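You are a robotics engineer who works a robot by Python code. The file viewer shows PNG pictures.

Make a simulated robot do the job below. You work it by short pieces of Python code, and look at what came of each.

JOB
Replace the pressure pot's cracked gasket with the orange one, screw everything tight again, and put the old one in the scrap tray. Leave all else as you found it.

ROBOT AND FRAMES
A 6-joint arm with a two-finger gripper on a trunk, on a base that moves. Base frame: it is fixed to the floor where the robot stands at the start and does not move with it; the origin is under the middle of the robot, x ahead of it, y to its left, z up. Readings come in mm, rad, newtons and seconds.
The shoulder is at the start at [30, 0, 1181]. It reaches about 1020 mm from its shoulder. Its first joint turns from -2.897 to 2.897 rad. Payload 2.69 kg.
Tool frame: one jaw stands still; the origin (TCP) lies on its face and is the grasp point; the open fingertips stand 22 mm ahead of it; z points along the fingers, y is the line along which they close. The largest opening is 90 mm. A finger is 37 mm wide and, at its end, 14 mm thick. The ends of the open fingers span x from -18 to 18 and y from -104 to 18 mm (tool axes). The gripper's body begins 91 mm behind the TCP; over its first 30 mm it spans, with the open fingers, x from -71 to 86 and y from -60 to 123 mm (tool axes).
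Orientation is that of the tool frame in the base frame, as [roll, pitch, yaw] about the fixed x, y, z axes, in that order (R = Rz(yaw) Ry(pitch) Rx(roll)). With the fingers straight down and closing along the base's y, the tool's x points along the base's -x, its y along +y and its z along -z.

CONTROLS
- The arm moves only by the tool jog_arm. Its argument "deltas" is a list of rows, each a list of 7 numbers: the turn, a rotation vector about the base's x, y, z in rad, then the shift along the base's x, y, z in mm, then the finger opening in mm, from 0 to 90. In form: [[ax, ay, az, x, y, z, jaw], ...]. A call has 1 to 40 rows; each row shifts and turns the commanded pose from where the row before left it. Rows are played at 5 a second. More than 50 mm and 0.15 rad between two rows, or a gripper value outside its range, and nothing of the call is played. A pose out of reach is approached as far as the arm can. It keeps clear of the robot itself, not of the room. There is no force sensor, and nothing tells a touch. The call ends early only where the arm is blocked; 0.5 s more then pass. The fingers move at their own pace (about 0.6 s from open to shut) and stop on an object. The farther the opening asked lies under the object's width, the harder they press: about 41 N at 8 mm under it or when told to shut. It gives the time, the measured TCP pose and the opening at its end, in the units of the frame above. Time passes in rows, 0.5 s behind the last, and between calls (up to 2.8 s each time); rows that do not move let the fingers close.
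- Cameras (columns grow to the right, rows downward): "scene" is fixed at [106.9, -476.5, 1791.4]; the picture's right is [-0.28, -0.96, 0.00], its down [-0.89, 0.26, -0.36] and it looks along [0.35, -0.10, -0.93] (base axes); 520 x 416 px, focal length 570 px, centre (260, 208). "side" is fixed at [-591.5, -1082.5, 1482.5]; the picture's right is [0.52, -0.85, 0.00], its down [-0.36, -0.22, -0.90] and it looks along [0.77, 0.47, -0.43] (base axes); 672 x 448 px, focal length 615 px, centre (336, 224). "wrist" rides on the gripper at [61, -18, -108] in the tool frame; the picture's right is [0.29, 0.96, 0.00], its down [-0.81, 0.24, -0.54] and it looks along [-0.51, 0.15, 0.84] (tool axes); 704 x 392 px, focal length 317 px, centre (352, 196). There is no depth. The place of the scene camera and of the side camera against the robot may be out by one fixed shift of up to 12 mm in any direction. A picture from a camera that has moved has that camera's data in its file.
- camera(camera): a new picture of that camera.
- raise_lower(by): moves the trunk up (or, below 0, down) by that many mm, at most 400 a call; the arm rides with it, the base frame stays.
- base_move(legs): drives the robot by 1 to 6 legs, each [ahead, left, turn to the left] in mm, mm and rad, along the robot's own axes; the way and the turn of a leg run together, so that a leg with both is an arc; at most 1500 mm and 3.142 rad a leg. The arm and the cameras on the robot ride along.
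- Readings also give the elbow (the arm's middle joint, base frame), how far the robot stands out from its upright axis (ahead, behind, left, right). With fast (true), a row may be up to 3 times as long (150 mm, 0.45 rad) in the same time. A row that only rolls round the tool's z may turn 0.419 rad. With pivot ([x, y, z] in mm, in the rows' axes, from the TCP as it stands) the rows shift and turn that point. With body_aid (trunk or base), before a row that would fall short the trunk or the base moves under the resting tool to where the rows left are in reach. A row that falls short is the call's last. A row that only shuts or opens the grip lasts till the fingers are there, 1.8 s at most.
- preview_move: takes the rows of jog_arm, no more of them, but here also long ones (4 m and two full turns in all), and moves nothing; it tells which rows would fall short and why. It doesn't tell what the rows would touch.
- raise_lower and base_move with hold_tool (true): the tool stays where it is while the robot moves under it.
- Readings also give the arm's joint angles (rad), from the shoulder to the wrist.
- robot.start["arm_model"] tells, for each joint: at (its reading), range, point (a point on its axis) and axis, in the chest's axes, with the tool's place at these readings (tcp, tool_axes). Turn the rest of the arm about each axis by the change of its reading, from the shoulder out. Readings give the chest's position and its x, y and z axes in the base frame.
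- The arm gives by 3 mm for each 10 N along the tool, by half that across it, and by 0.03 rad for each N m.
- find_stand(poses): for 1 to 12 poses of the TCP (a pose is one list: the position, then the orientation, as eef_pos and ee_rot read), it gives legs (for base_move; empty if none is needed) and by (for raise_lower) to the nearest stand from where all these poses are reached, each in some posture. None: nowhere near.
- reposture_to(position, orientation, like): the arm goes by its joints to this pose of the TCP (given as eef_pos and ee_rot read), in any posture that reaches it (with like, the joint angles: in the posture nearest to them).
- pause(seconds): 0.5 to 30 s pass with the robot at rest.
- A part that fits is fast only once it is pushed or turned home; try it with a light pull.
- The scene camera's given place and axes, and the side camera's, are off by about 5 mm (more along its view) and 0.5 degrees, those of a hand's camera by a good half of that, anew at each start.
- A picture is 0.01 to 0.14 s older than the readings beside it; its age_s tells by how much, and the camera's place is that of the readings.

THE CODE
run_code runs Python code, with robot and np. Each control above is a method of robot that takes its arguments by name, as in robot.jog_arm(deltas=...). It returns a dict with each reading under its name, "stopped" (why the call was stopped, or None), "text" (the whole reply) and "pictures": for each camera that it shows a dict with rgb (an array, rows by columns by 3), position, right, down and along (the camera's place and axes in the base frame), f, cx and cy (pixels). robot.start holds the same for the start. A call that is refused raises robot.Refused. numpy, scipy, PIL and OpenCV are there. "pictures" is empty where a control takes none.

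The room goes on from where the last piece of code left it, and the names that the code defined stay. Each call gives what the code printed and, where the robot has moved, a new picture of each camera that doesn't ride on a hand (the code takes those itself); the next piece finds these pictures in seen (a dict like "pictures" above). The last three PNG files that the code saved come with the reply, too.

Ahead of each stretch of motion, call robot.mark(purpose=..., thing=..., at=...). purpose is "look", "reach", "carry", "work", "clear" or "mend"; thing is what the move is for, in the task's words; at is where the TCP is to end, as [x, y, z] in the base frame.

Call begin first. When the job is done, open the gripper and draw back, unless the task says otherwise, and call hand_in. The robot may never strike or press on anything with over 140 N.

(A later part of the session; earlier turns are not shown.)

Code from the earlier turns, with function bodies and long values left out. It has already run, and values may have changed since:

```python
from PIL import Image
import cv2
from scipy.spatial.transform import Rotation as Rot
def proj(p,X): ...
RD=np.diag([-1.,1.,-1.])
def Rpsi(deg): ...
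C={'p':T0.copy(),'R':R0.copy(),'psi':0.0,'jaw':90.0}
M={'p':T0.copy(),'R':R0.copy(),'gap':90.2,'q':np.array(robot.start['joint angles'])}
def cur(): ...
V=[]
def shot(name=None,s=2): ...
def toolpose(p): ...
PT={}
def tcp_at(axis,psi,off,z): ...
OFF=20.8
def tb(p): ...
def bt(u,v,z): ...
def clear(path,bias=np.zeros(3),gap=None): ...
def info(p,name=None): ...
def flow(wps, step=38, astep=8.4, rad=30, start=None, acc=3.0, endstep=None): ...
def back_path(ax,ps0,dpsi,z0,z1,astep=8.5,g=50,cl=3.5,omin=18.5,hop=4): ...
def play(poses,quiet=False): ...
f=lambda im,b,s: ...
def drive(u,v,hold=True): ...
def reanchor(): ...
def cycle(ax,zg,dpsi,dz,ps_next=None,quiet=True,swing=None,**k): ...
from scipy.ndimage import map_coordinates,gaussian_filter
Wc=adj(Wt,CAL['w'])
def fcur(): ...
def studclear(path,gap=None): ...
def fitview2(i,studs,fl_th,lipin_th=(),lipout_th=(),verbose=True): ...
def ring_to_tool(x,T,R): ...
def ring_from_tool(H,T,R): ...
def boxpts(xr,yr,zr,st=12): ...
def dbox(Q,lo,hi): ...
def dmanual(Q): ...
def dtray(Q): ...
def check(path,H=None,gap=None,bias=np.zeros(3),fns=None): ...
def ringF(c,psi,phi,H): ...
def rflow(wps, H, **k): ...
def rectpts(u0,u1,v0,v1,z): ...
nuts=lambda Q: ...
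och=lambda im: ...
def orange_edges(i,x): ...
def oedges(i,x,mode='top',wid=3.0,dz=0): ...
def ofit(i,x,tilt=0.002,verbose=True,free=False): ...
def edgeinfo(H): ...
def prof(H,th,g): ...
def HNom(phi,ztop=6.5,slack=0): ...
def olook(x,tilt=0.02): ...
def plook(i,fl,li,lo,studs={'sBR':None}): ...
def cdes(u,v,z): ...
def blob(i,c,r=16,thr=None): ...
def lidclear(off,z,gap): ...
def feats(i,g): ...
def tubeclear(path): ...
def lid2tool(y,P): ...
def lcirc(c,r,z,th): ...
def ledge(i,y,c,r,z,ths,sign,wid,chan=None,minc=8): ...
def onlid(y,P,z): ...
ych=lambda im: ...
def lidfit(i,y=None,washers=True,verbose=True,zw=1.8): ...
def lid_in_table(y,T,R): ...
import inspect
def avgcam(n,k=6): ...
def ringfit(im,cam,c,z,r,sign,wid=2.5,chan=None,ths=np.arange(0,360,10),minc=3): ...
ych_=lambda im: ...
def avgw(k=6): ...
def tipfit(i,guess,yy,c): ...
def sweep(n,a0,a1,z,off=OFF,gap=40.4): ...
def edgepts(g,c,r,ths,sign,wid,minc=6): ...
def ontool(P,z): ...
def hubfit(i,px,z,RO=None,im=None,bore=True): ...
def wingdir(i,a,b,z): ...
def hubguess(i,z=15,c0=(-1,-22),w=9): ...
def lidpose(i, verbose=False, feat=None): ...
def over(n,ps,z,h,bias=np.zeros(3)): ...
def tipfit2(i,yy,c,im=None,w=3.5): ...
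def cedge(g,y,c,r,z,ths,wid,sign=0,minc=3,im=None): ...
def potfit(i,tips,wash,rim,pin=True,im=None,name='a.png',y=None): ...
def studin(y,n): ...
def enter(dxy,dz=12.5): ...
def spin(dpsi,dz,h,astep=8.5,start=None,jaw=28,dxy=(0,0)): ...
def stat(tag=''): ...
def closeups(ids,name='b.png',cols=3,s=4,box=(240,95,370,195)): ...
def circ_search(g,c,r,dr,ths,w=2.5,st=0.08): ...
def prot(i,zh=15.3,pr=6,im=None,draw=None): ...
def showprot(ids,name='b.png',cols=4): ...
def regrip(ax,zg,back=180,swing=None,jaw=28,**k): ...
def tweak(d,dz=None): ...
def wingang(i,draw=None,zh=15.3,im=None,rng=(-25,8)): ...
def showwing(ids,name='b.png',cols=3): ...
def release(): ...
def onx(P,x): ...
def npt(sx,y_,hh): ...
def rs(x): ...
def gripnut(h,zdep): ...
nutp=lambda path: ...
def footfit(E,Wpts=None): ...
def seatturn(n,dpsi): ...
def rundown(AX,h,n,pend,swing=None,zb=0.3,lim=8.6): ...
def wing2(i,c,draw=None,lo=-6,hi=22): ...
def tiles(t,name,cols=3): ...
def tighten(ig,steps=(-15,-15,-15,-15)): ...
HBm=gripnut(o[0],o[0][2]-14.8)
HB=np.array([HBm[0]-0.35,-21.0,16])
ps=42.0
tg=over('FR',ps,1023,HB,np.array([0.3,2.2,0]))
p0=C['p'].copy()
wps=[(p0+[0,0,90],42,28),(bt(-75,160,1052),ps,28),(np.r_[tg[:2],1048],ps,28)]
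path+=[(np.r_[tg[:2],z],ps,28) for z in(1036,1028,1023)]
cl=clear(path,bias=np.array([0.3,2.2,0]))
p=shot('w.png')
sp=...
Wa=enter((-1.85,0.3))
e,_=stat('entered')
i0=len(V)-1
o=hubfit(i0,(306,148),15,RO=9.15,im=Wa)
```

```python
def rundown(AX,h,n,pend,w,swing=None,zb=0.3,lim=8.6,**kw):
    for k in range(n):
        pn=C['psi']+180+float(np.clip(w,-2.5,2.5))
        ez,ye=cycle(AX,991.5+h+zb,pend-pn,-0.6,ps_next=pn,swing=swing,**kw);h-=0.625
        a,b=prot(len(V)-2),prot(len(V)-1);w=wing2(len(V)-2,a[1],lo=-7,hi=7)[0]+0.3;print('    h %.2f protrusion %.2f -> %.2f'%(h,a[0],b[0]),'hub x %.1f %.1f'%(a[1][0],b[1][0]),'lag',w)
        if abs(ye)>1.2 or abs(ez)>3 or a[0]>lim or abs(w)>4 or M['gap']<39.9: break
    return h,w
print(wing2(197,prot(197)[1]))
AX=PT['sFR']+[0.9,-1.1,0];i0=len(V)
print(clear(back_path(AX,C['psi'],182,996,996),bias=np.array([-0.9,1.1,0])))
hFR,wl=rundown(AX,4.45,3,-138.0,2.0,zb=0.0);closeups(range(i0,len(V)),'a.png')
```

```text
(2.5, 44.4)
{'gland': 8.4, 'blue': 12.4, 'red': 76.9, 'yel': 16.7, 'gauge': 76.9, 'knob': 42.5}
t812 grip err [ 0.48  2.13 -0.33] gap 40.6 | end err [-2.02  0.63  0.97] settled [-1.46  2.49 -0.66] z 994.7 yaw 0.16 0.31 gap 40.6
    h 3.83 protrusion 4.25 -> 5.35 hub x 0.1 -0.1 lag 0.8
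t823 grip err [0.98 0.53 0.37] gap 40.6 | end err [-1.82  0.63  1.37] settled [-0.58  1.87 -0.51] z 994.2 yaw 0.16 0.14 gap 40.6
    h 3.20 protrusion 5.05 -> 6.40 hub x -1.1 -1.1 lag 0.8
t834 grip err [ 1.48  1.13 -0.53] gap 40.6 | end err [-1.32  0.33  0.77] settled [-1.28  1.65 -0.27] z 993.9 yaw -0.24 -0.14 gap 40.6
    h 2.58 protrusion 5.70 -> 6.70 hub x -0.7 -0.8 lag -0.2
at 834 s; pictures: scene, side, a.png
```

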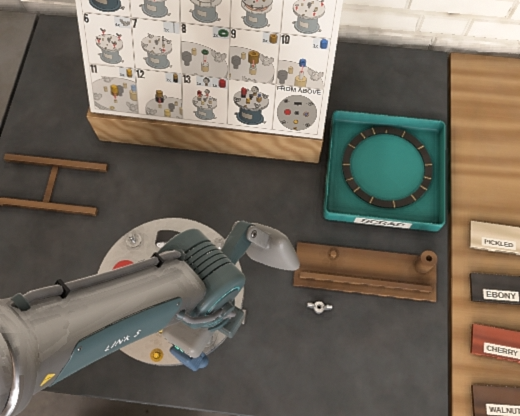

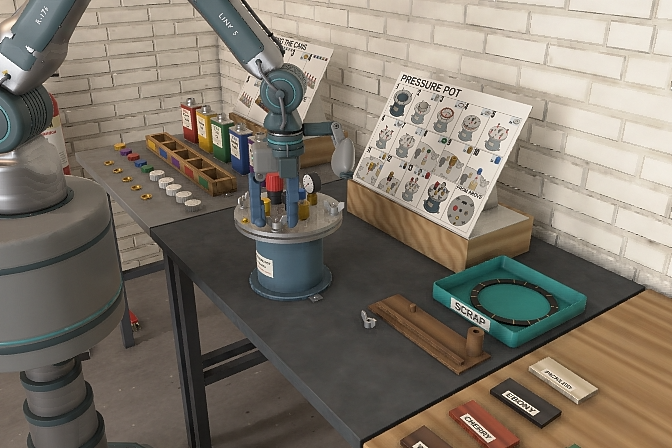

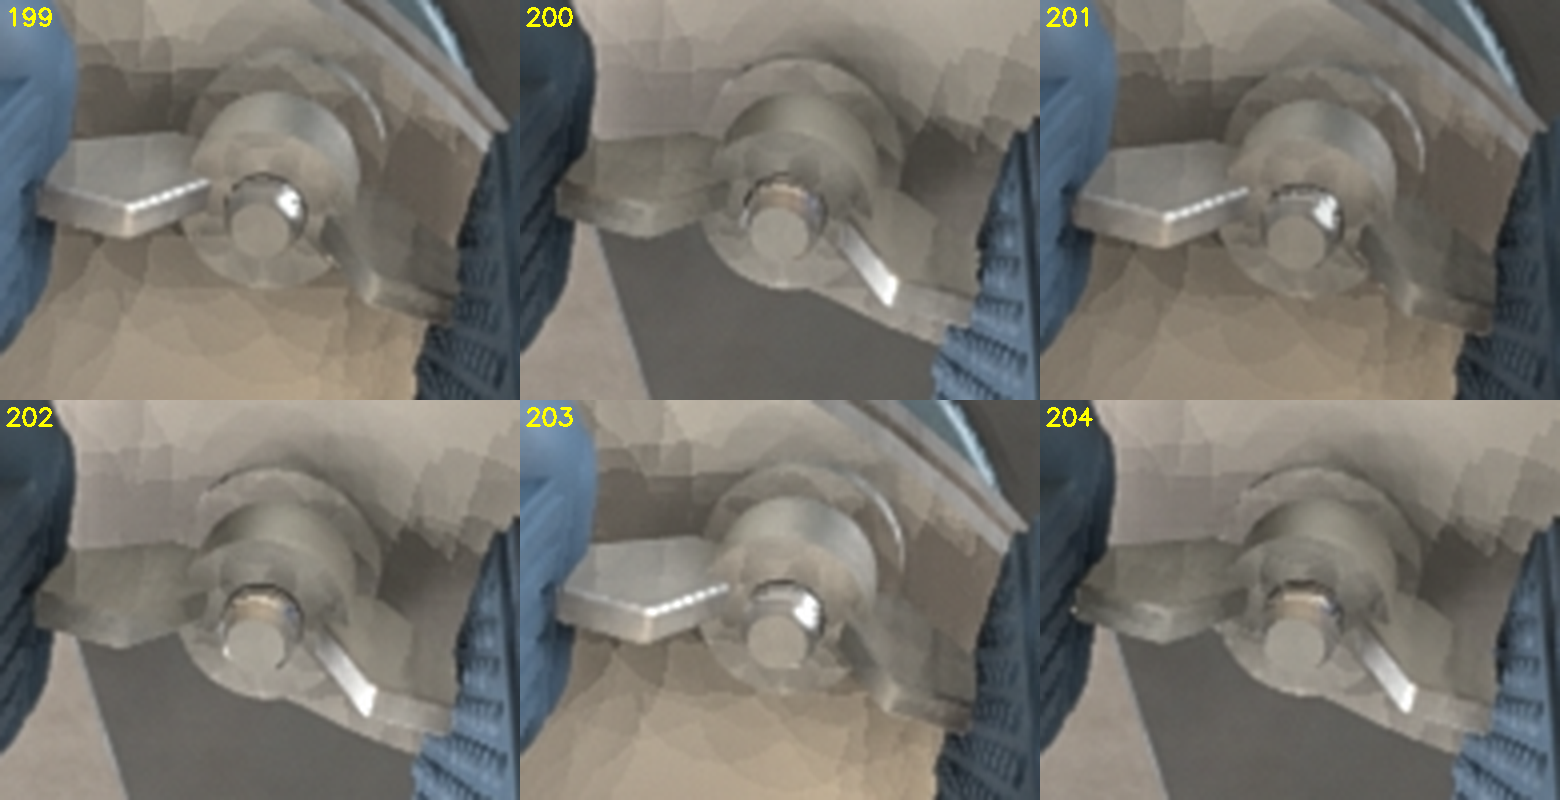

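```python
i0=len(V);hFR,wl=rundown(AX,hFR,3,-138.0,0.0,zb=0.3)
if M['gap']>39.9 and hFR<0.8:
    regrip(AX,991.5+hFR+0.3,back=180+float(np.clip(wl,-1,1.5)));ig=len(V)-1
    e,ye=tweak(-138-8-C['psi'])
    cc=tighten(ig,steps=(-14,-14,-14))
closeups(range(i0,len(V)),'a.png',cols=4,s=3)
```

```text
t845 grip err [1.38 1.63 0.27] gap 40.6 | end err [-2.32  0.93  0.07] settled [-0.92  0.28 -0.83] z 992.9 yaw -0.06 0.13 gap 40.6
    h 1.95 protrusion 6.60 -> 7.25 hub x -6.0 -0.2 lag -4.7
at 845 s; pictures: scene, side, a.png
```

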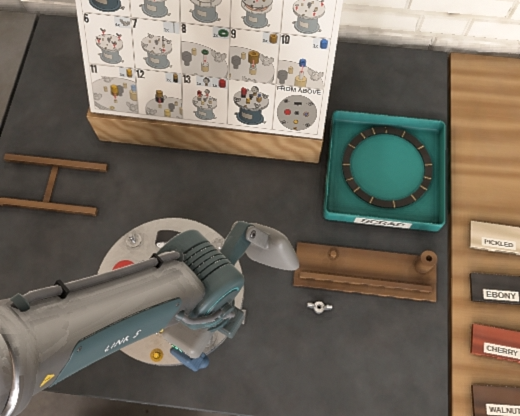

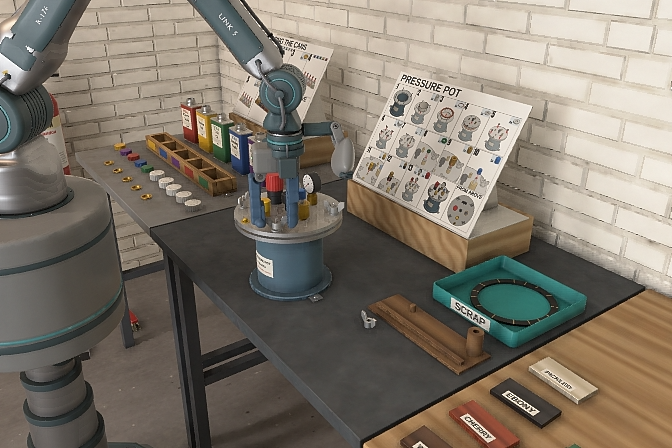

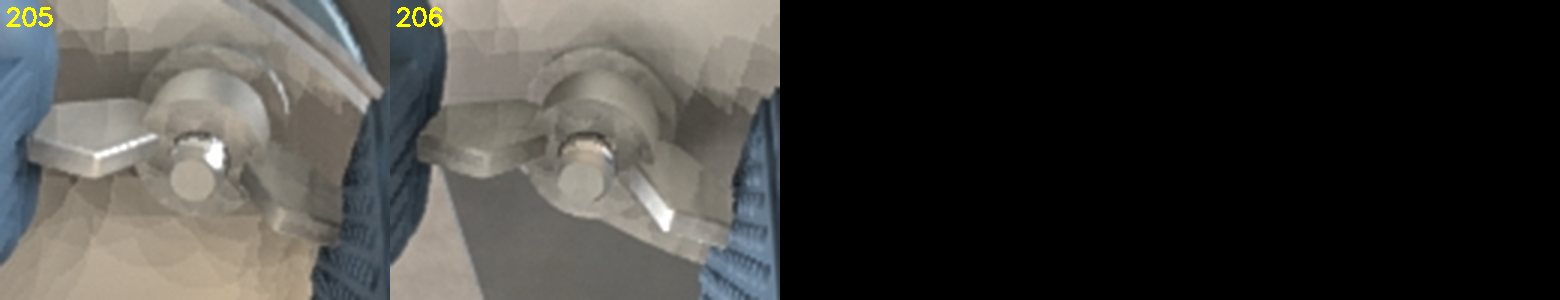

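```python
exec(inspect.getsource(prot).replace('np.array([-1.5,-21,zh]),9.17,0.3,THO,w=8,st=0.4','np.array([-1.0,-21,zh]),9.17,0.3,THO,w=4.5,st=0.3'))
print(prot(205),wing2(205,prot(205)[1]))
i0=len(V);hFR,wl=rundown(AX,hFR,2,-138.0,0.3,zb=0.4)
if M['gap']>39.9 and hFR<0.8:
    regrip(AX,991.5+hFR+0.4,back=180+float(np.clip(wl,-1,1.5)));ig=len(V)-1
    e,ye=tweak(-138-8-C['psi'])
    cc=tighten(ig,steps=(-14,-14,-14))
closeups(range(i0,len(V)),'a.png',cols=4,s=3)
```

```text
(6.5, array([ -0.11, -21.02,  15.3 ])) (-1.5, 40.1)
t856 grip err [0.28 2.63 0.27] gap 40.6 | end err [-2.62 -0.07  0.07] settled [-0.43  1.12  0.18] z 993.4 yaw -0.06 0.11 gap 40.6
    h 1.33 protrusion 7.50 -> 8.20 hub x -0.3 -0.4 lag -1.2
t867 grip err [-0.52  1.03  0.57] gap 40.6 | end err [-1.32  0.83  0.47] settled [-0.69  0.46 -0.41] z 992.2 yaw -0.06 -0.01 gap 40.6
    h 0.70 protrusion 7.85 -> 8.55 hub x 0.0 -0.1 lag -0.7
regrip t873 psi 41.3 cmd z 992.6 err [ 0.52  1.34 -0.23] z 992.4 yaw -0.23 -0.02 gap 40.6 view 211
   prot (8.7, array([ -0.2 , -20.94,  15.3 ]))
turn -187 t878 psi -146.0 cmd z 991.9 err [-1.89  0.89 -0.79] z 991.1 yaw 0.34 0.40 gap 40.6 view 212
(0.0, 41.3) (2.0, -143.6)
turn -14 t879 psi -160.0 cmd z 991.9 err [-0.7   1.05 -0.3 ] z 991.6 yaw 0.79 0.82 gap 40.6 view 213
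   lag, nut angle (-0.5, -159.7)
turn -14 t880 psi -174.0 cmd z 991.9 err [ 0.01  1.83 -0.72] z 991.2 yaw 0.91 0.93 gap 40.6 view 214
   lag, nut angle (4.0, -169.0)
at 880 s; pictures: scene, side, b.png, a.png
```

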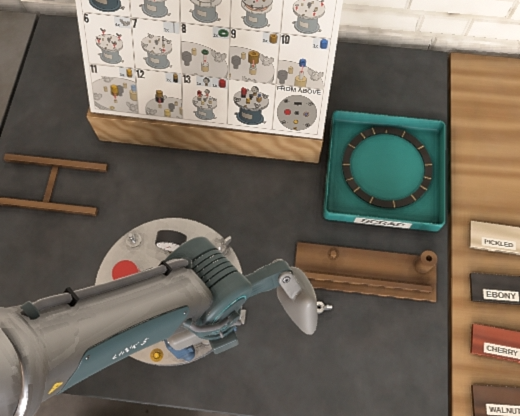

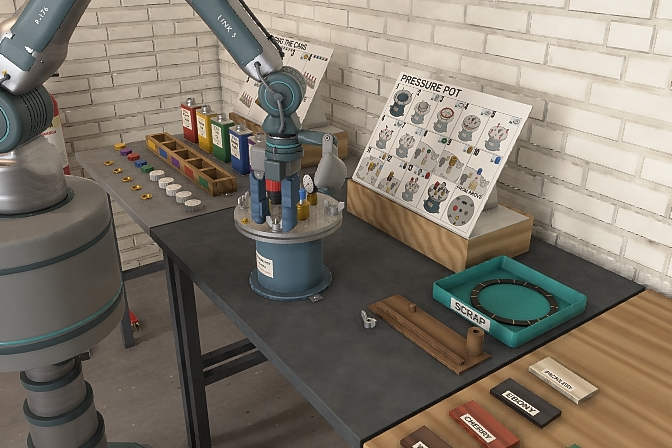

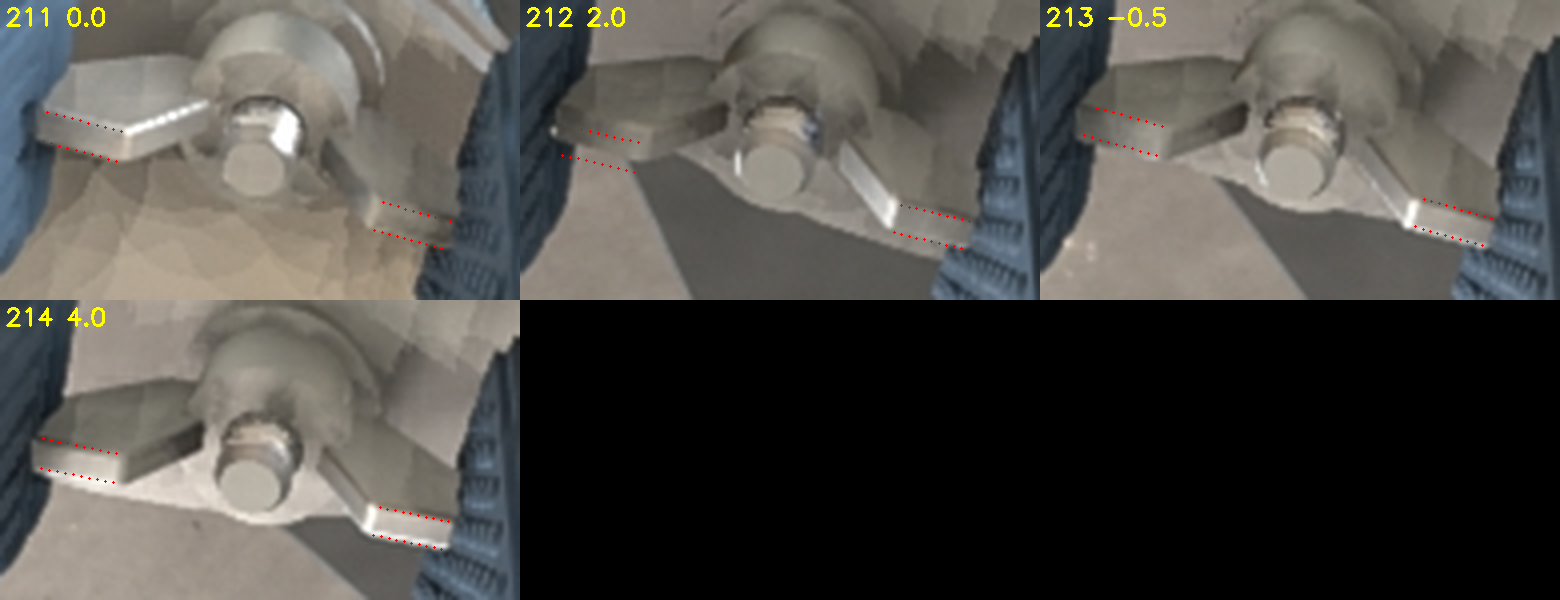

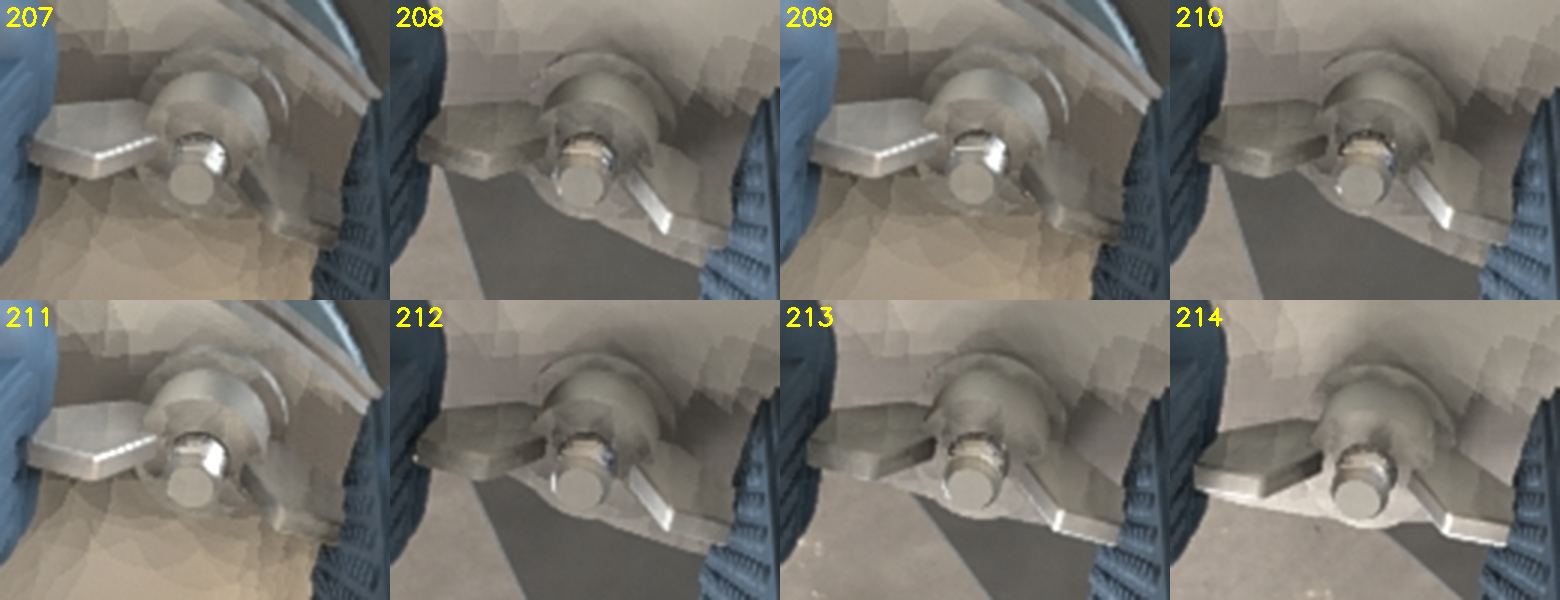

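```python
def snug(AX,na,zg=991.8,lead=18,turn=19):
    ps0=C['psi'];z0=C['p'][2];p1=na+lead
    path=[(tcp_at(AX,ps0,OFF+1.0,z0),ps0,45),(tcp_at(AX,ps0,OFF+2.5,zg),ps0,48),(tcp_at(AX,ps0,OFF+2.8,zg),ps0,48)]
    n=int(np.ceil(abs(p1-ps0)/7))
    path+=[(tcp_at(AX,ps0+(p1-ps0)*(k+1)/n,OFF+2.8,zg),ps0+(p1-ps0)*(k+1)/n,48) for k in range(n)]
    path+=[(tcp_at(AX,p1,OFF+0.6,zg),p1,45),(tcp_at(AX,p1,OFF-0.5,zg),p1,42),(tcp_at(AX,p1,OFF-0.5,zg),p1,28)]
    play(path,True);stat('lead grip');i1=len(V)-1
    play([(tcp_at(AX,p1-turn*t,OFF-0.5+0.5*t,zg),p1-turn*t,28) for t in(0.15,0.4,0.65,0.87,1)],True);stat('twist');return i1
i1=snug(AX,-169.0)
t=[]
for i in(214,i1,i1+1):
    c=prot(i)[1];print(i,prot(i),wing2(i,c,t,lo=-30,hi=12))
tiles(t,'b.png')
```

```text
lead grip t883 psi -151.0 cmd z 991.8 err [1.53 2.88 0.81] z 992.6 yaw -0.41 -0.25 gap 39.3 view 215
twist t885 psi -170.0 cmd z 991.8 err [1.61 1.73 0.69] z 992.5 yaw 0.39 0.40 gap 40.3 view 216
214 (9.3, array([ -1.87, -20.92,  15.3 ])) (3.0, -170.0)
215 (10.65, array([ -3.37, -20.98,  15.3 ])) (-18.5, -169.7)
216 (9.4, array([ -2.76, -20.79,  15.3 ])) (-2.5, -172.1)
at 885 s; pictures: scene, side, b.png
```

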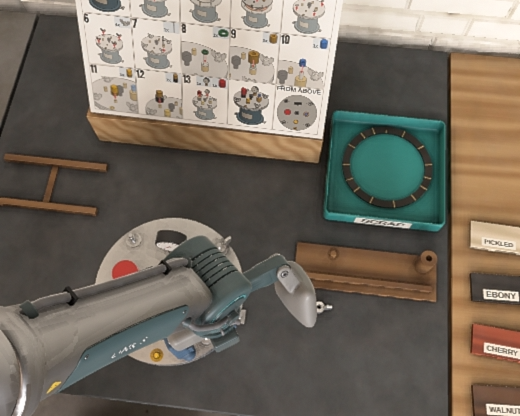

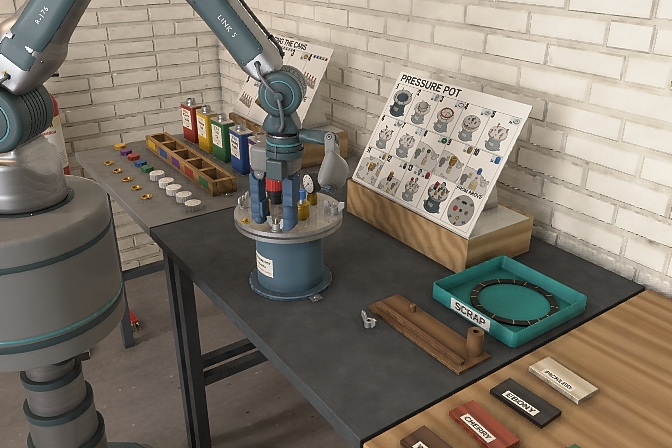

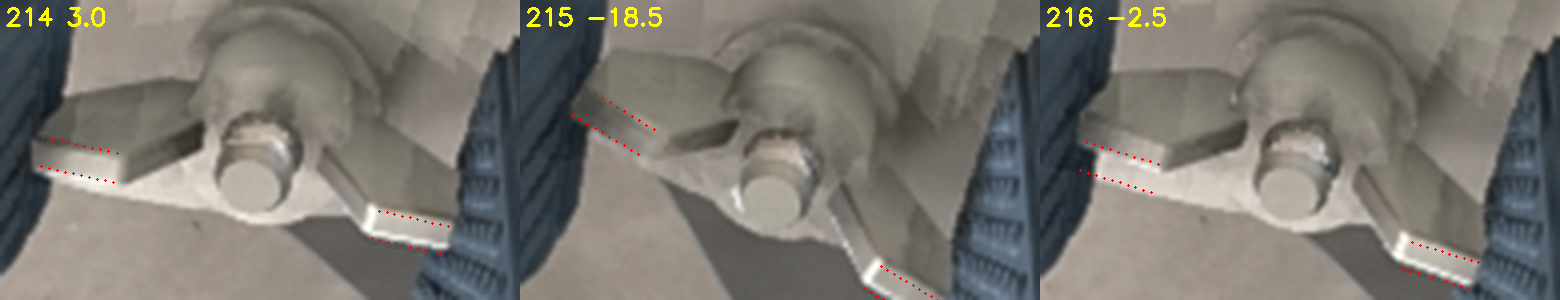

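```python
def wing3(i,lo,hi,draw=None,c0=(-1.5,-21),wx=4,wy=3,zh=15.3):
    # joint search of hub place and wing angle on the wings' top faces (long edges and ends)
    im=V[i]['rgb'];g=gaussian_filter(im.astype(float).mean(2),0.5);best=None
    DX,DY=np.meshgrid(np.arange(-wx,wx+.01,0.2),np.arange(-wy,wy+.01,0.4));Cc=np.stack([c0[0]+DX.ravel(),c0[1]+DY.ravel(),zh-11.5+0*DX.ravel()],1)
    for a in np.radians(np.arange(lo,hi,0.5)):
        ey=np.array([np.sin(a),np.cos(a),0]);ex=np.array([np.cos(a),-np.sin(a),0])
        E=[(np.array([sg*r*ey+sx*1.6*ex for r in np.linspace(13,19.5,8)]),ex) for sg in(-1,1) for sx in(-1,1)]+[(np.array([sg*12.2*ey+x*ex for x in np.linspace(-1.1,1.1,8)]),ey) for sg in(-1,1)]
        sc=[]
        for P,nv in E:
            v=[map_coordinates(g,(proj(Wc,(Cc[:,None]+P[None]+s*0.35*nv).reshape(-1,3))-.5)[:,::-1].T,order=1).reshape(len(Cc),-1) for s in(-1,1)]
            sc.append(np.sqrt(np.minimum(np.abs((v[0]-v[1]).mean(1)),14)))
        sc=np.array(sc);sc=sc.sum(0)+sc[:4].min(0);k=np.argmax(sc)
        if best is None or sc[k]>best[0]: best=(sc[k],a,Cc[k],np.vstack([Cc[k]+P for P,_ in E]))
    T,R=toolpose(V[i]);ps=np.degrees(Rot.from_matrix(R@RD.T).as_rotvec()[2])
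    if draw is not None:
        b=(235,110,365,200);o=np.ascontiguousarray(f(im,b,4))
        for q in (proj(Wc,best[3])-b[:2])*4: cv2.circle(o,(int(q[0]),int(q[1])),1,(255,0,0),-1)
        cv2.putText(o,'%d %.1f'%(i,np.degrees(best[1])),(5,25),0,0.8,(255,255,0),2);draw.append(o)
    return round(float(np.degrees(best[1])),1),round(float(ps+np.degrees(best[1])),1),best[2][:2]
p0=C['p'].copy();ps0=C['psi'];ey=Rpsi(ps0)[:,1]
robot.mark(purpose='clear',thing='front-right wing nut',at=[float(p0[0]),float(p0[1]),1080.0])
r=play([(p0+ey*0.8,ps0,44),(p0+ey*2.2,ps0,47),(p0+ey*2.2+[0,0,3],ps0,47)],True);stat('open')
t=[]
for i,lo,hi in((213,-5,5),(214,-2,9),(215,-25,-12),(216,-14,0)): print(i,wing3(i,lo,hi,t))
print(wing3(len(V)-1,-14,2,t,c0=(-2,-23),zh=18.5))
tiles(t,'b.png')
```

```text
open t886 psi -170.0 cmd z 994.8 err [0.7  1.78 0.46] z 995.3 yaw -0.24 -0.10 gap 47.4 view 217
213 (-0.5, -159.7, array([  0.1, -20.8]))
214 (3.0, -170.0, array([ -2.1, -21.6]))
215 (-17.5, -168.7, array([ -3.7, -20.4]))
216 (-6.5, -176.1, array([ -3.1, -21.6]))
(-7.0, -177.1, array([ -3.6, -23.6]))
at 886 s; pictures: scene, side, b.png
```

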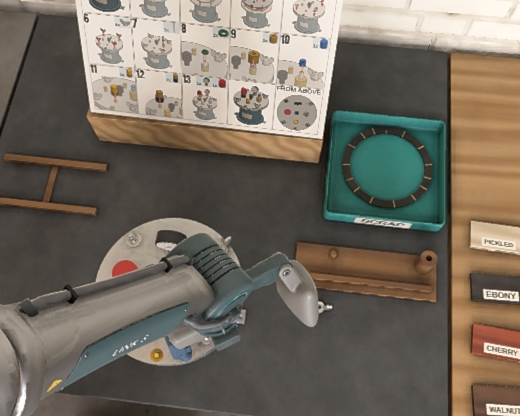

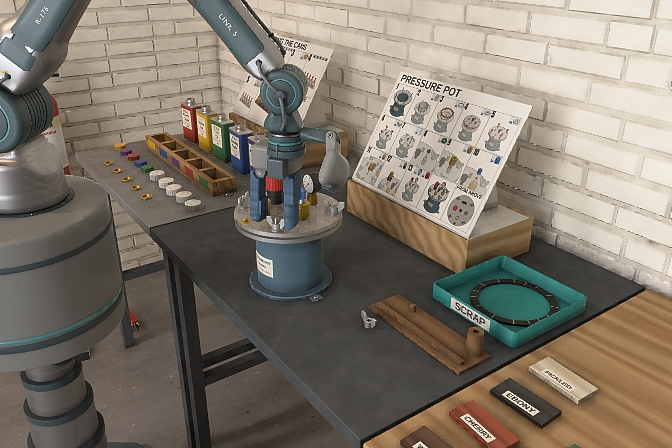

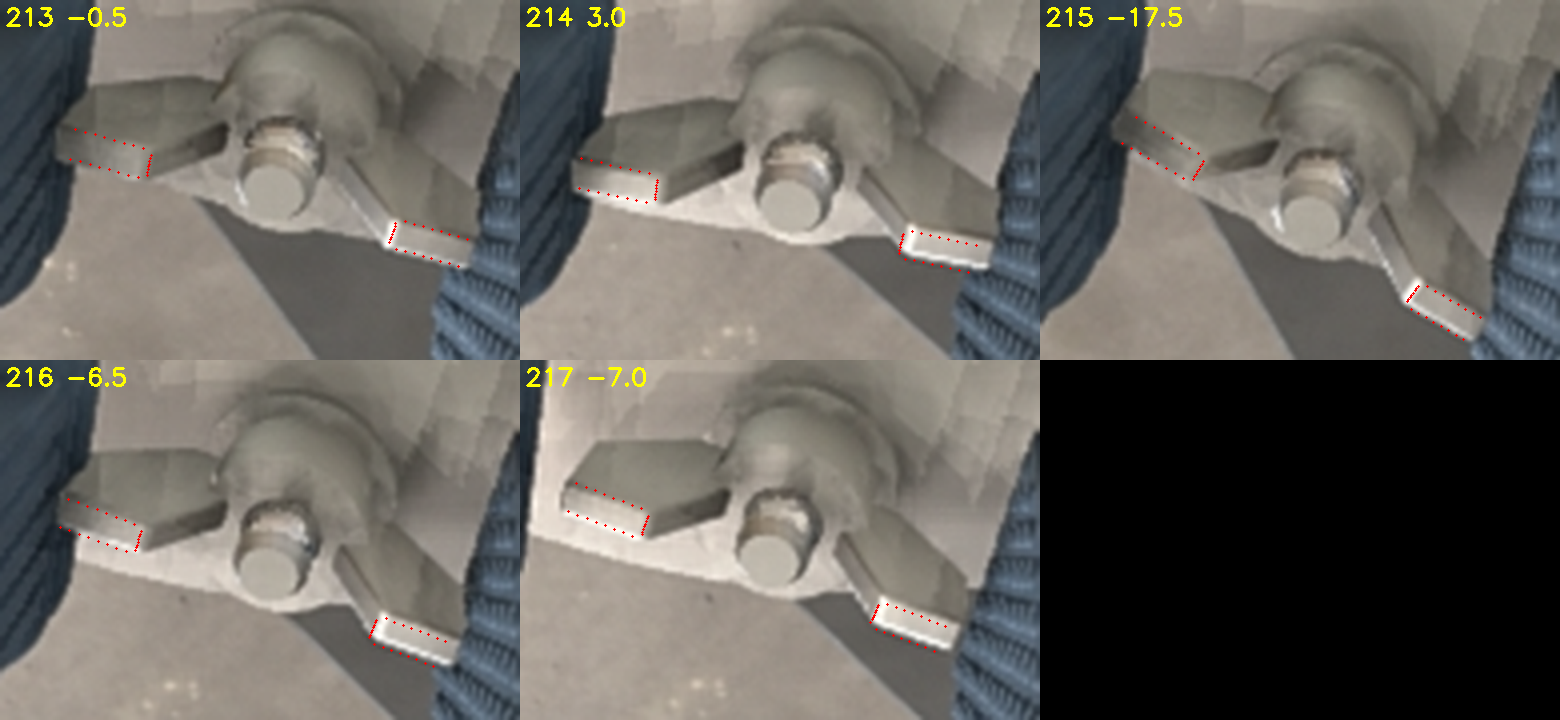

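```python
AXFL=np.array([300.8,-309.0,0]);AXBR=PT['sBR']+[1.3,-1.2,0]
def hopto(AX,ps,zt=1052,g=56,off=OFF+6.5,zend=993,astep=8.3):
    a=cur();tg=tcp_at(AX,ps,off,zend);dp=ps-a[1]
    wps=[(np.r_[a[0][:2],zt-6],a[1]+0.0*dp,a[2]),(np.r_[(a[0][:2]+tg[:2])/2,zt+4],a[1]+0.5*dp,g),(np.r_[tg[:2],zt-6],ps,g)]
    return flow(wps,step=25,astep=astep,rad=[16,40],acc=2,endstep=2)+[(np.r_[tg[:2],z],ps,g) for z in(zt-20,1017,1005,997,zend)]
path=hopto(AXFL,-62.0);print(len(path),clear(path,bias=np.array([0,2,0])));print([(*tb(q[0]).round().tolist(),round(q[1])) for q in path])
assert min(clear(path,bias=np.array([0,2,0])).values())>3.5
robot.mark(purpose='reach',thing='front-left wing nut',at=[float(x) for x in path[-1][0]])
r=play(path);p=shot('w.png');info(p,'sFL');t=[];print(wing3(len(V)-1,-26,-10,t,c0=(-2,-27),zh=16.3));tiles(t,'b.png',1)
```

```text
21 {'gland': 30.1, 'blue': 22.7, 'red': 11.6, 'yel': 15.3, 'gauge': 77.9, 'knob': 36.6}
[(-53.0, -86.0, 1007.0, -170), (-53.0, -86.0, 1031.0, -170), (-53.0, -76.0, 1047.0, -163), (-52.0, -63.0, 1049.0, -155), (-52.0, -50.0, 1050.0, -147), (-51.0, -37.0, 1052.0, -139), (-51.0, -24.0, 1053.0, -131), (-51.0, -11.0, 1054.0, -123), (-50.0, 2.0, 1054.0, -115), (-50.0, 15.0, 1053.0, -107), (-50.0, 28.0, 1053.0, -99), (-49.0, 41.0, 1051.0, -90), (-49.0, 54.0, 1050.0, -82), (-48.0, 67.0, 1048.0, -74), (-48.0, 80.0, 1047.0, -66), (-48.0, 86.0, 1046.0, -62), (-48.0, 86.0, 1032.0, -62), (-48.0, 86.0, 1017.0, -62), (-48.0, 86.0, 1005.0, -62), (-48.0, 86.0, 997.0, -62), (-48.0, 86.0, 993.0, -62)]
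t890.5 pos [ 326.8 -294.1  993.4] psi -62.0 err [1.88 2.13 0.37] rot err(deg) [-0.38  0.48 -0.24] gap 55.4 q1 0.79 q7 0.33 
   settled [ 324.9  -292.04  991.88] err [-0.02  4.19 -1.15] yaw err -0.18 [ -1.82 -28.73   5.82]
(-16.5, -78.7, array([ -1. , -28.8]))
at 890 s; pictures: scene, side, w.png, b.png
```

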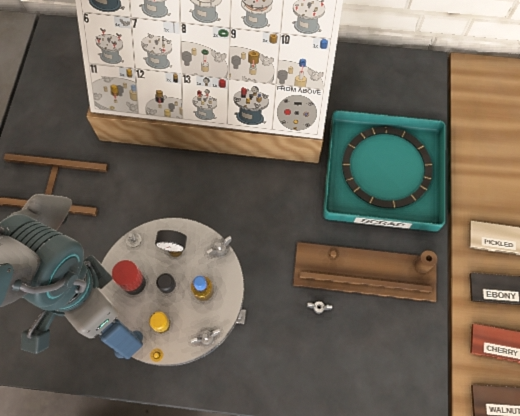

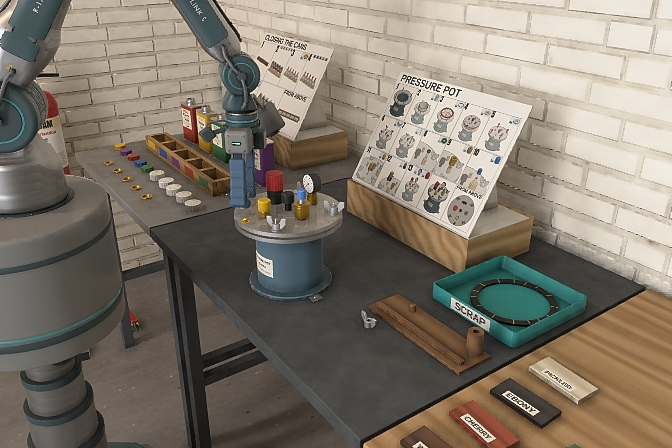

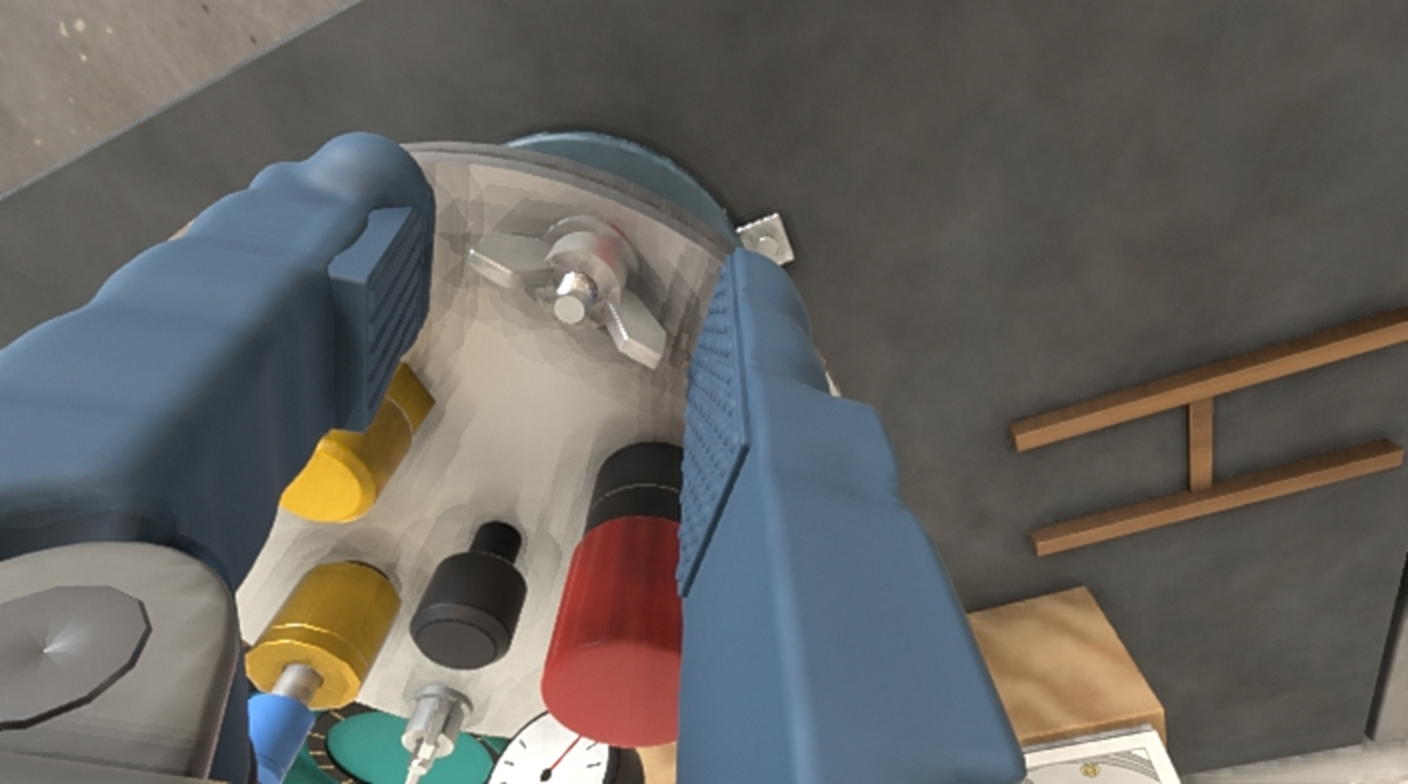

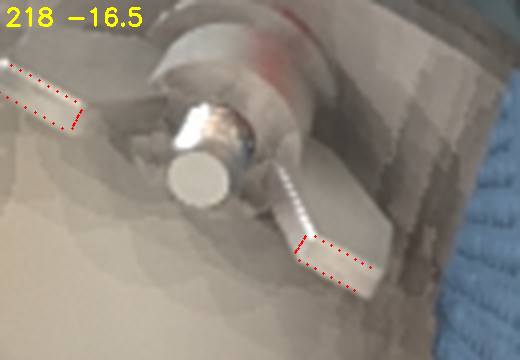

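```python
def snug2(c,dz,turn=21):
    p0=C['p'].copy();ps=C['psi'];R_=Rpsi(ps);d=R_@np.array([c[0]+1.0,c[1]+20.4,dz])
    path=[(p0+d*0.55,ps,51),(p0+d,ps,46),(p0+d,ps,42),(p0+d,ps,28)]
    h=np.array([-1.0,-20.4,0]);ax=p0+d+R_@h
    path+=[(ax-Rpsi(ps-turn*t)@(h+[0,-0.4*t,0]),ps-turn*t,28) for t in(0.12,0.35,0.62,0.86,1)]
    play(path,True);stat('twist');t=[];w=wing3(len(V)-1,-20,10,t);print(w);tiles(t,'b.png',1);return w
robot.mark(purpose='work',thing='front-left wing nut',at=[float(x) for x in tcp_at(AXFL,-83,OFF,992)])
w=snug2((-1.0,-28.8),1.2)
```

```text
twist t893 psi -83.0 cmd z 991.8 err [ 1.04  2.13 -0.54] z 991.3 yaw 1.02 1.01 gap 40.6 view 219
(2.0, -80.0, array([  0.5, -20.4]))
at 893 s; pictures: scene, side, b.png
```

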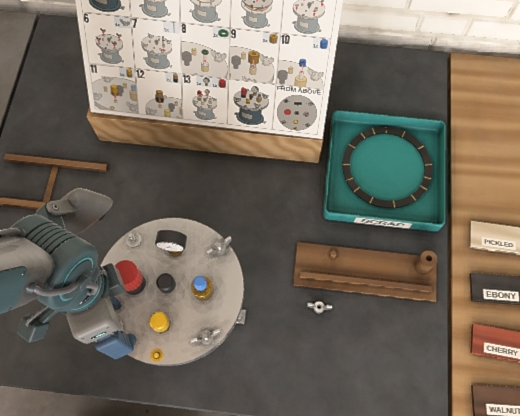

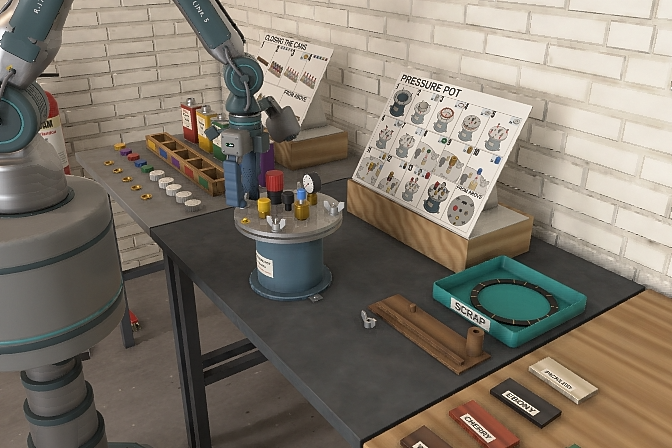

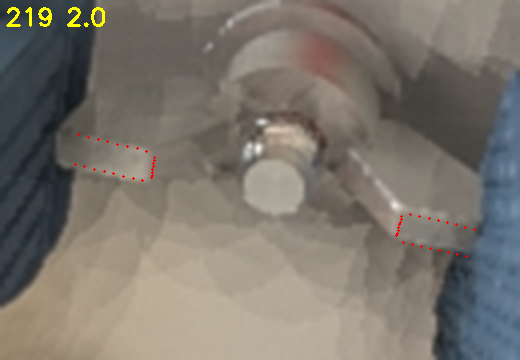

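```python
p0=C['p'].copy();ps0=C['psi'];ey=Rpsi(ps0)[:,1]
robot.mark(purpose='clear',thing='front-left wing nut',at=[float(p0[0]),float(p0[1]),1060.0])
rel=[(p0+ey*0.8,ps0,44),(p0+ey*2.0,ps0,47),(p0+ey*2.0+[0,0,4],ps0,47)]
Cs=dict(C);C['p'],C['psi'],C['jaw']=rel[-1]
path=hopto(AXBR,36.0,zt=1068,g=55,off=OFF+5.5)
path=path[:-5]+[(np.r_[path[-1][0][:2],z],36.0,55) for z in(1050,1034,1019,1006,997,993)]
C.update(Cs)
cl=clear(rel+path,bias=np.array([-0.5,1.5,0]));print(len(path),cl);print([(*tb(q[0]).round().tolist(),round(q[1])) for q in path])
assert min(cl.values())>3.5
r=play(rel,True)
robot.mark(purpose='reach',thing='back-right wing nut',at=[float(x) for x in path[-1][0]])
r=play(path);p=shot('w.png');info(p,'sBR');t=[];w=wing3(len(V)-1,-26,-10,t,c0=(-2,-26),zh=16.3);print(w);tiles(t,'b.png',1)
```

```text
24 {'gland': 7.1, 'blue': 9.5, 'red': 12.3, 'yel': 29.4, 'gauge': 10.9, 'knob': 35.9}
[(-46.0, 75.0, 1008.0, -83), (-46.0, 75.0, 1032.0, -83), (-45.0, 73.0, 1056.0, -81), (-38.0, 65.0, 1064.0, -73), (-32.0, 56.0, 1065.0, -65), (-26.0, 47.0, 1066.0, -57), (-20.0, 38.0, 1068.0, -49), (-14.0, 30.0, 1069.0, -41), (-7.0, 21.0, 1069.0, -33), (-1.0, 12.0, 1069.0, -25), (5.0, 3.0, 1069.0, -17), (11.0, -5.0, 1069.0, -8), (18.0, -14.0, 1068.0, 0), (24.0, -23.0, 1067.0, 8), (30.0, -32.0, 1065.0, 16), (36.0, -40.0, 1064.0, 24), (42.0, -49.0, 1063.0, 32), (46.0, -54.0, 1062.0, 36), (46.0, -54.0, 1050.0, 36), (46.0, -54.0, 1034.0, 36), (46.0, -54.0, 1019.0, 36), (46.0, -54.0, 1006.0, 36), (46.0, -54.0, 997.0, 36), (46.0, -54.0, 993.0, 36)]
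t899.5 pos [ 358.8 -460.6  992.9] psi 36.0 err [ 1.68  0.53 -0.13] rot err(deg) [-0.47 -0.2  -0.28] gap 54.1 q1 0.96 q7 -1.57 
   settled [ 356.82 -460.43  992.71] err [-0.29  0.7  -0.32] yaw err -0.22 [  0.44 -25.31   6.57]
(-16.5, 19.3, array([  1.2, -26.2]))
at 900 s; pictures: scene, side, w.png, b.png
```

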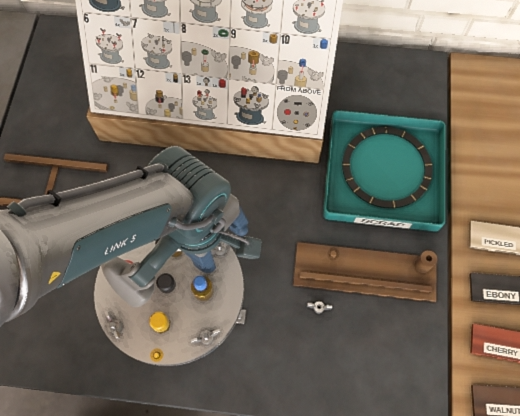

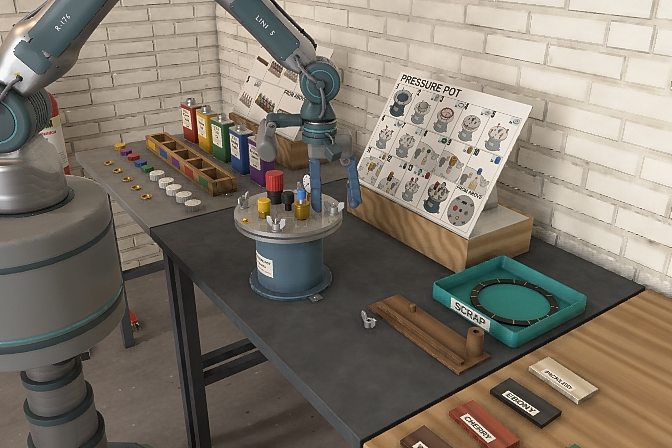

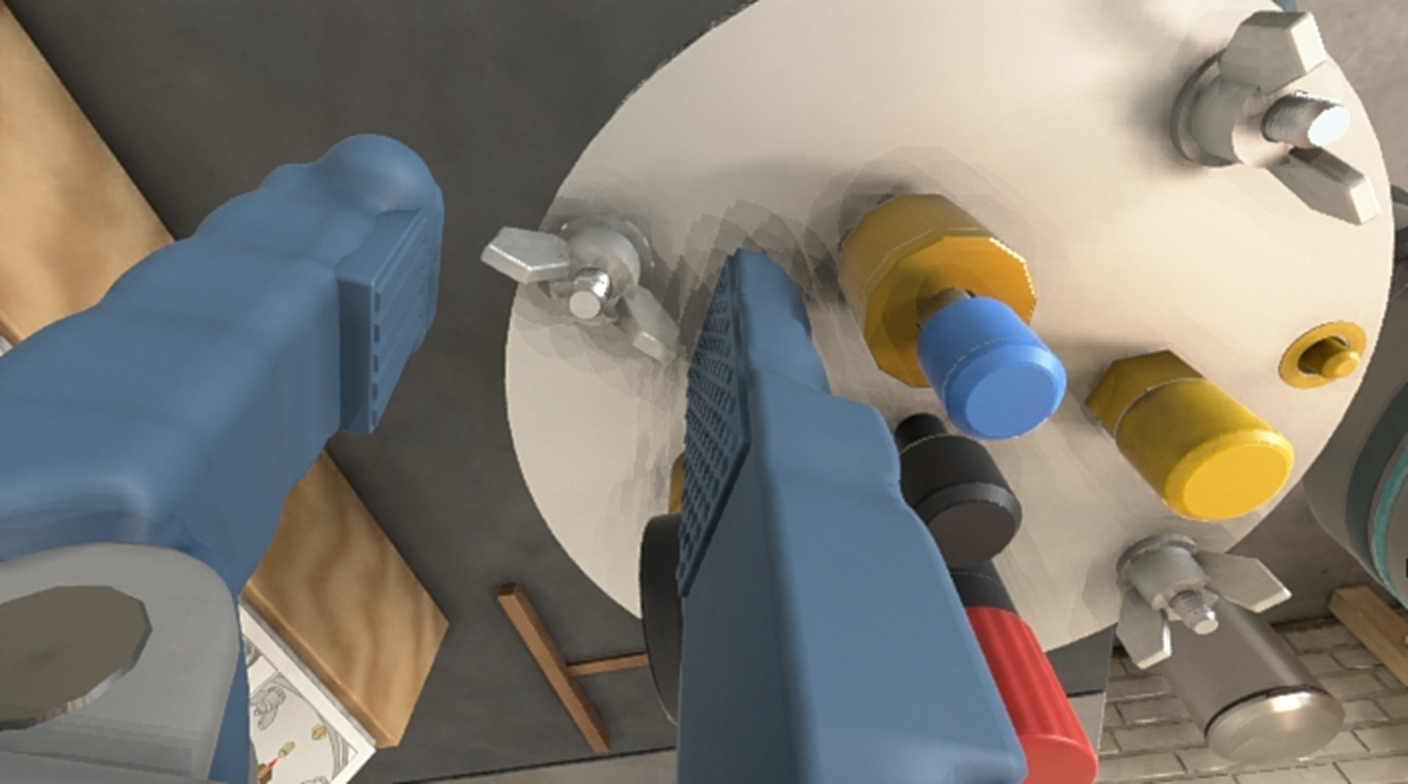

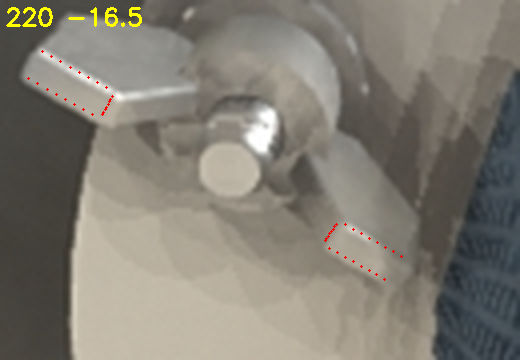

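```python
robot.mark(purpose='work',thing='back-right wing nut',at=[float(x) for x in tcp_at(AXBR,15,OFF,992)])
w=snug2((1.2,-26.0),1.2)
```

```text
twist t902 psi 15.0 cmd z 991.8 err [ 0.32  1.42 -0.65] z 991.2 yaw 0.63 0.67 gap 39.9 view 221
(-10.5, 5.2, array([ -0.9, -20.8]))
at 902 s; pictures: scene, side, b.png
```

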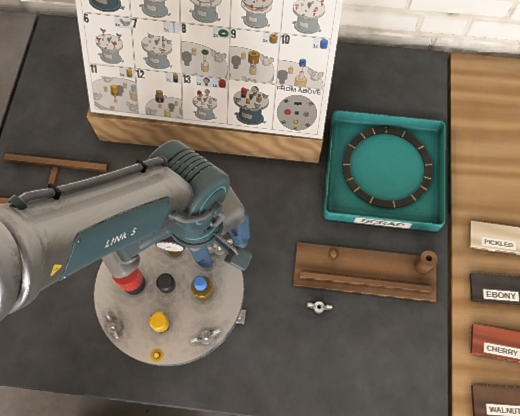

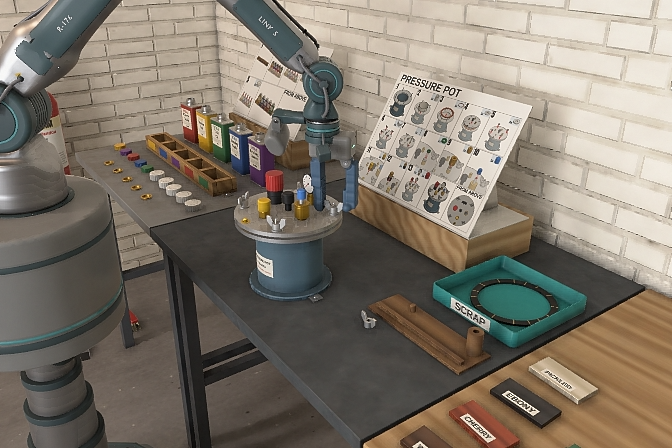

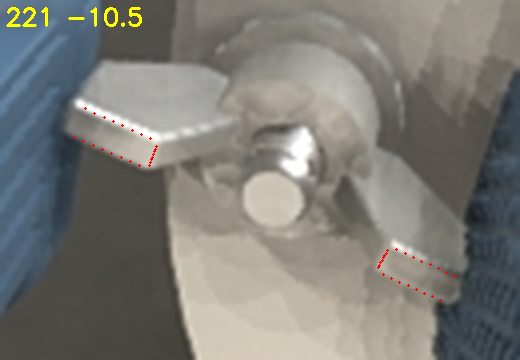

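```python
r=play(spin(-8,0,(-1,-20.8),astep=4),True);stat('twist');t=[];w=wing3(len(V)-1,-16,4,t);print(w);tiles(t,'b.png',1)
```

```text
twist t903 psi 7.0 cmd z 991.8 err [ 1.09  1.72 -0.27] z 991.6 yaw 0.63 0.80 gap 40.4 view 222
(-3.5, 4.3, array([ -0.1, -21.2]))
at 903 s; pictures: scene, side, b.png
```

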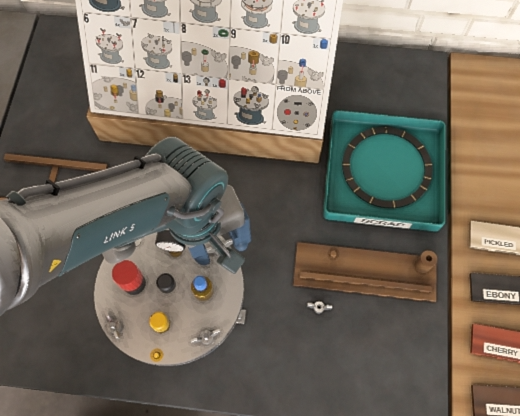

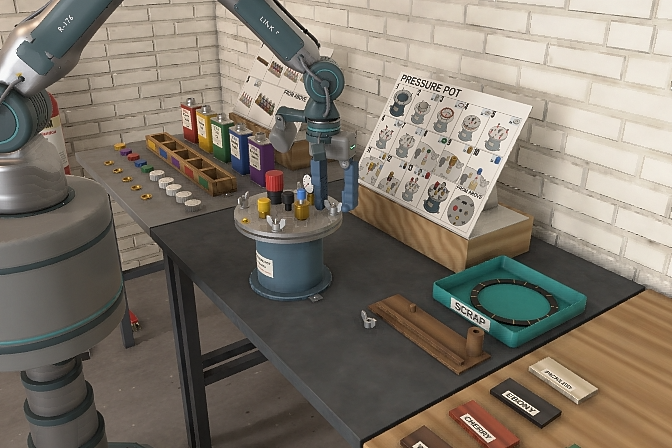

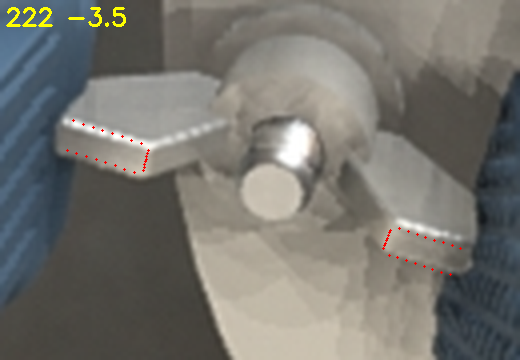

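```python
p0=C['p'].copy();ps0=C['psi'];ey=Rpsi(ps0)[:,1]
rel=[(p0+ey*0.4,ps0,44),(p0+ey*1.2,ps0,47),(p0+ey*1.3+[0,0,4],ps0,47),(p0+ey*1.3+[0,0,15],ps0,47),(p0+ey*1.3+[0,0,32],ps0+2,47),(p0+ey*1.3+[0,0,54],ps0+6,47)]
a=rel[-1];tg=bt(35,-110,1090)
go=flow([(a[0]+[0,0,30],ps0+12,50),(tg,ps0+55,60)],step=25,astep=8.3,rad=[20],start=a,acc=1.2,endstep=2)
cl=clear(rel+go,bias=np.array([0.5,1.7,0]));print(len(go),cl);assert min(cl.values())>2.5
robot.mark(purpose='clear',thing='back-right wing nut',at=[float(x) for x in tg])
r=play(rel+go);shot()
robot.mark(purpose='reach',thing='back-left wing nut',at=[264.0,-639.0,825.0])
drive(-464,-430);p=shot('w.png');reanchor();print(C,M['q'])
```

```text
7 {'gland': 18.8, 'blue': 24.7, 'red': 76.1, 'yel': 85.1, 'gauge': 3.9, 'knob': 39.8}
t906.5 pos [ 326.5 -508.3 1090.9] psi 62.0 err [0.88 0.83 0.87] rot err(deg) [-0.01 -0.62 -0.06] gap 59.6 q1 1.06 q7 -2.13 
[-262.75666982812874, -609.0129252450333, 0.0]
t919.6 pos [ 326.4 -471.6 1091.5] psi 62.0 err [ 0.78 37.53  1.47] rot err(deg) [-0.08 -0.39 -0.11] gap 59.6 q1 -0.17 q7 -0.90 
clock: 919.6
eef_pos: [326.4, -471.6, 1091.5]
ee_rot: [-3.135, 0.002, -2.061]
finger_gap: 59.6
joint angles: [-0.169, 0.506, 0.0, 1.682, -0.005, 0.942, -0.895]
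elbow: [0.7, -530.8, 1515.9]
trunk travel left (down, up): [-250.0, 290.0]
robot x, y, heading: [-258.7, -574.9, 0.011]
stands out: [664.0, 270.0, 270.0, 270.0]
chest position: [-255.6, -574.7, 1180.7]
chest axes: [[0.9999, 0.0131, -0.0033], [-0.0131, 0.9999, -0.0006], [0.0033, 0.0006, 1.0]]
[-478.49 -396.41    0.  ]
{'p': array([ 325.47, -471.82, 1091.11]), 'R': array([[-0.47, -0.88,  0.  ],
       [-0.88,  0.47,  0.  ],
       [ 0.  ,  0.  , -1.  ]]), 'psi': np.float64(61.97488212735797), 'jaw': np.float64(60.0)} [-0.17  0.51  0.    1.68 -0.01  0.94 -0.9 ]
at 920 s; pictures: scene, side, w.png
```

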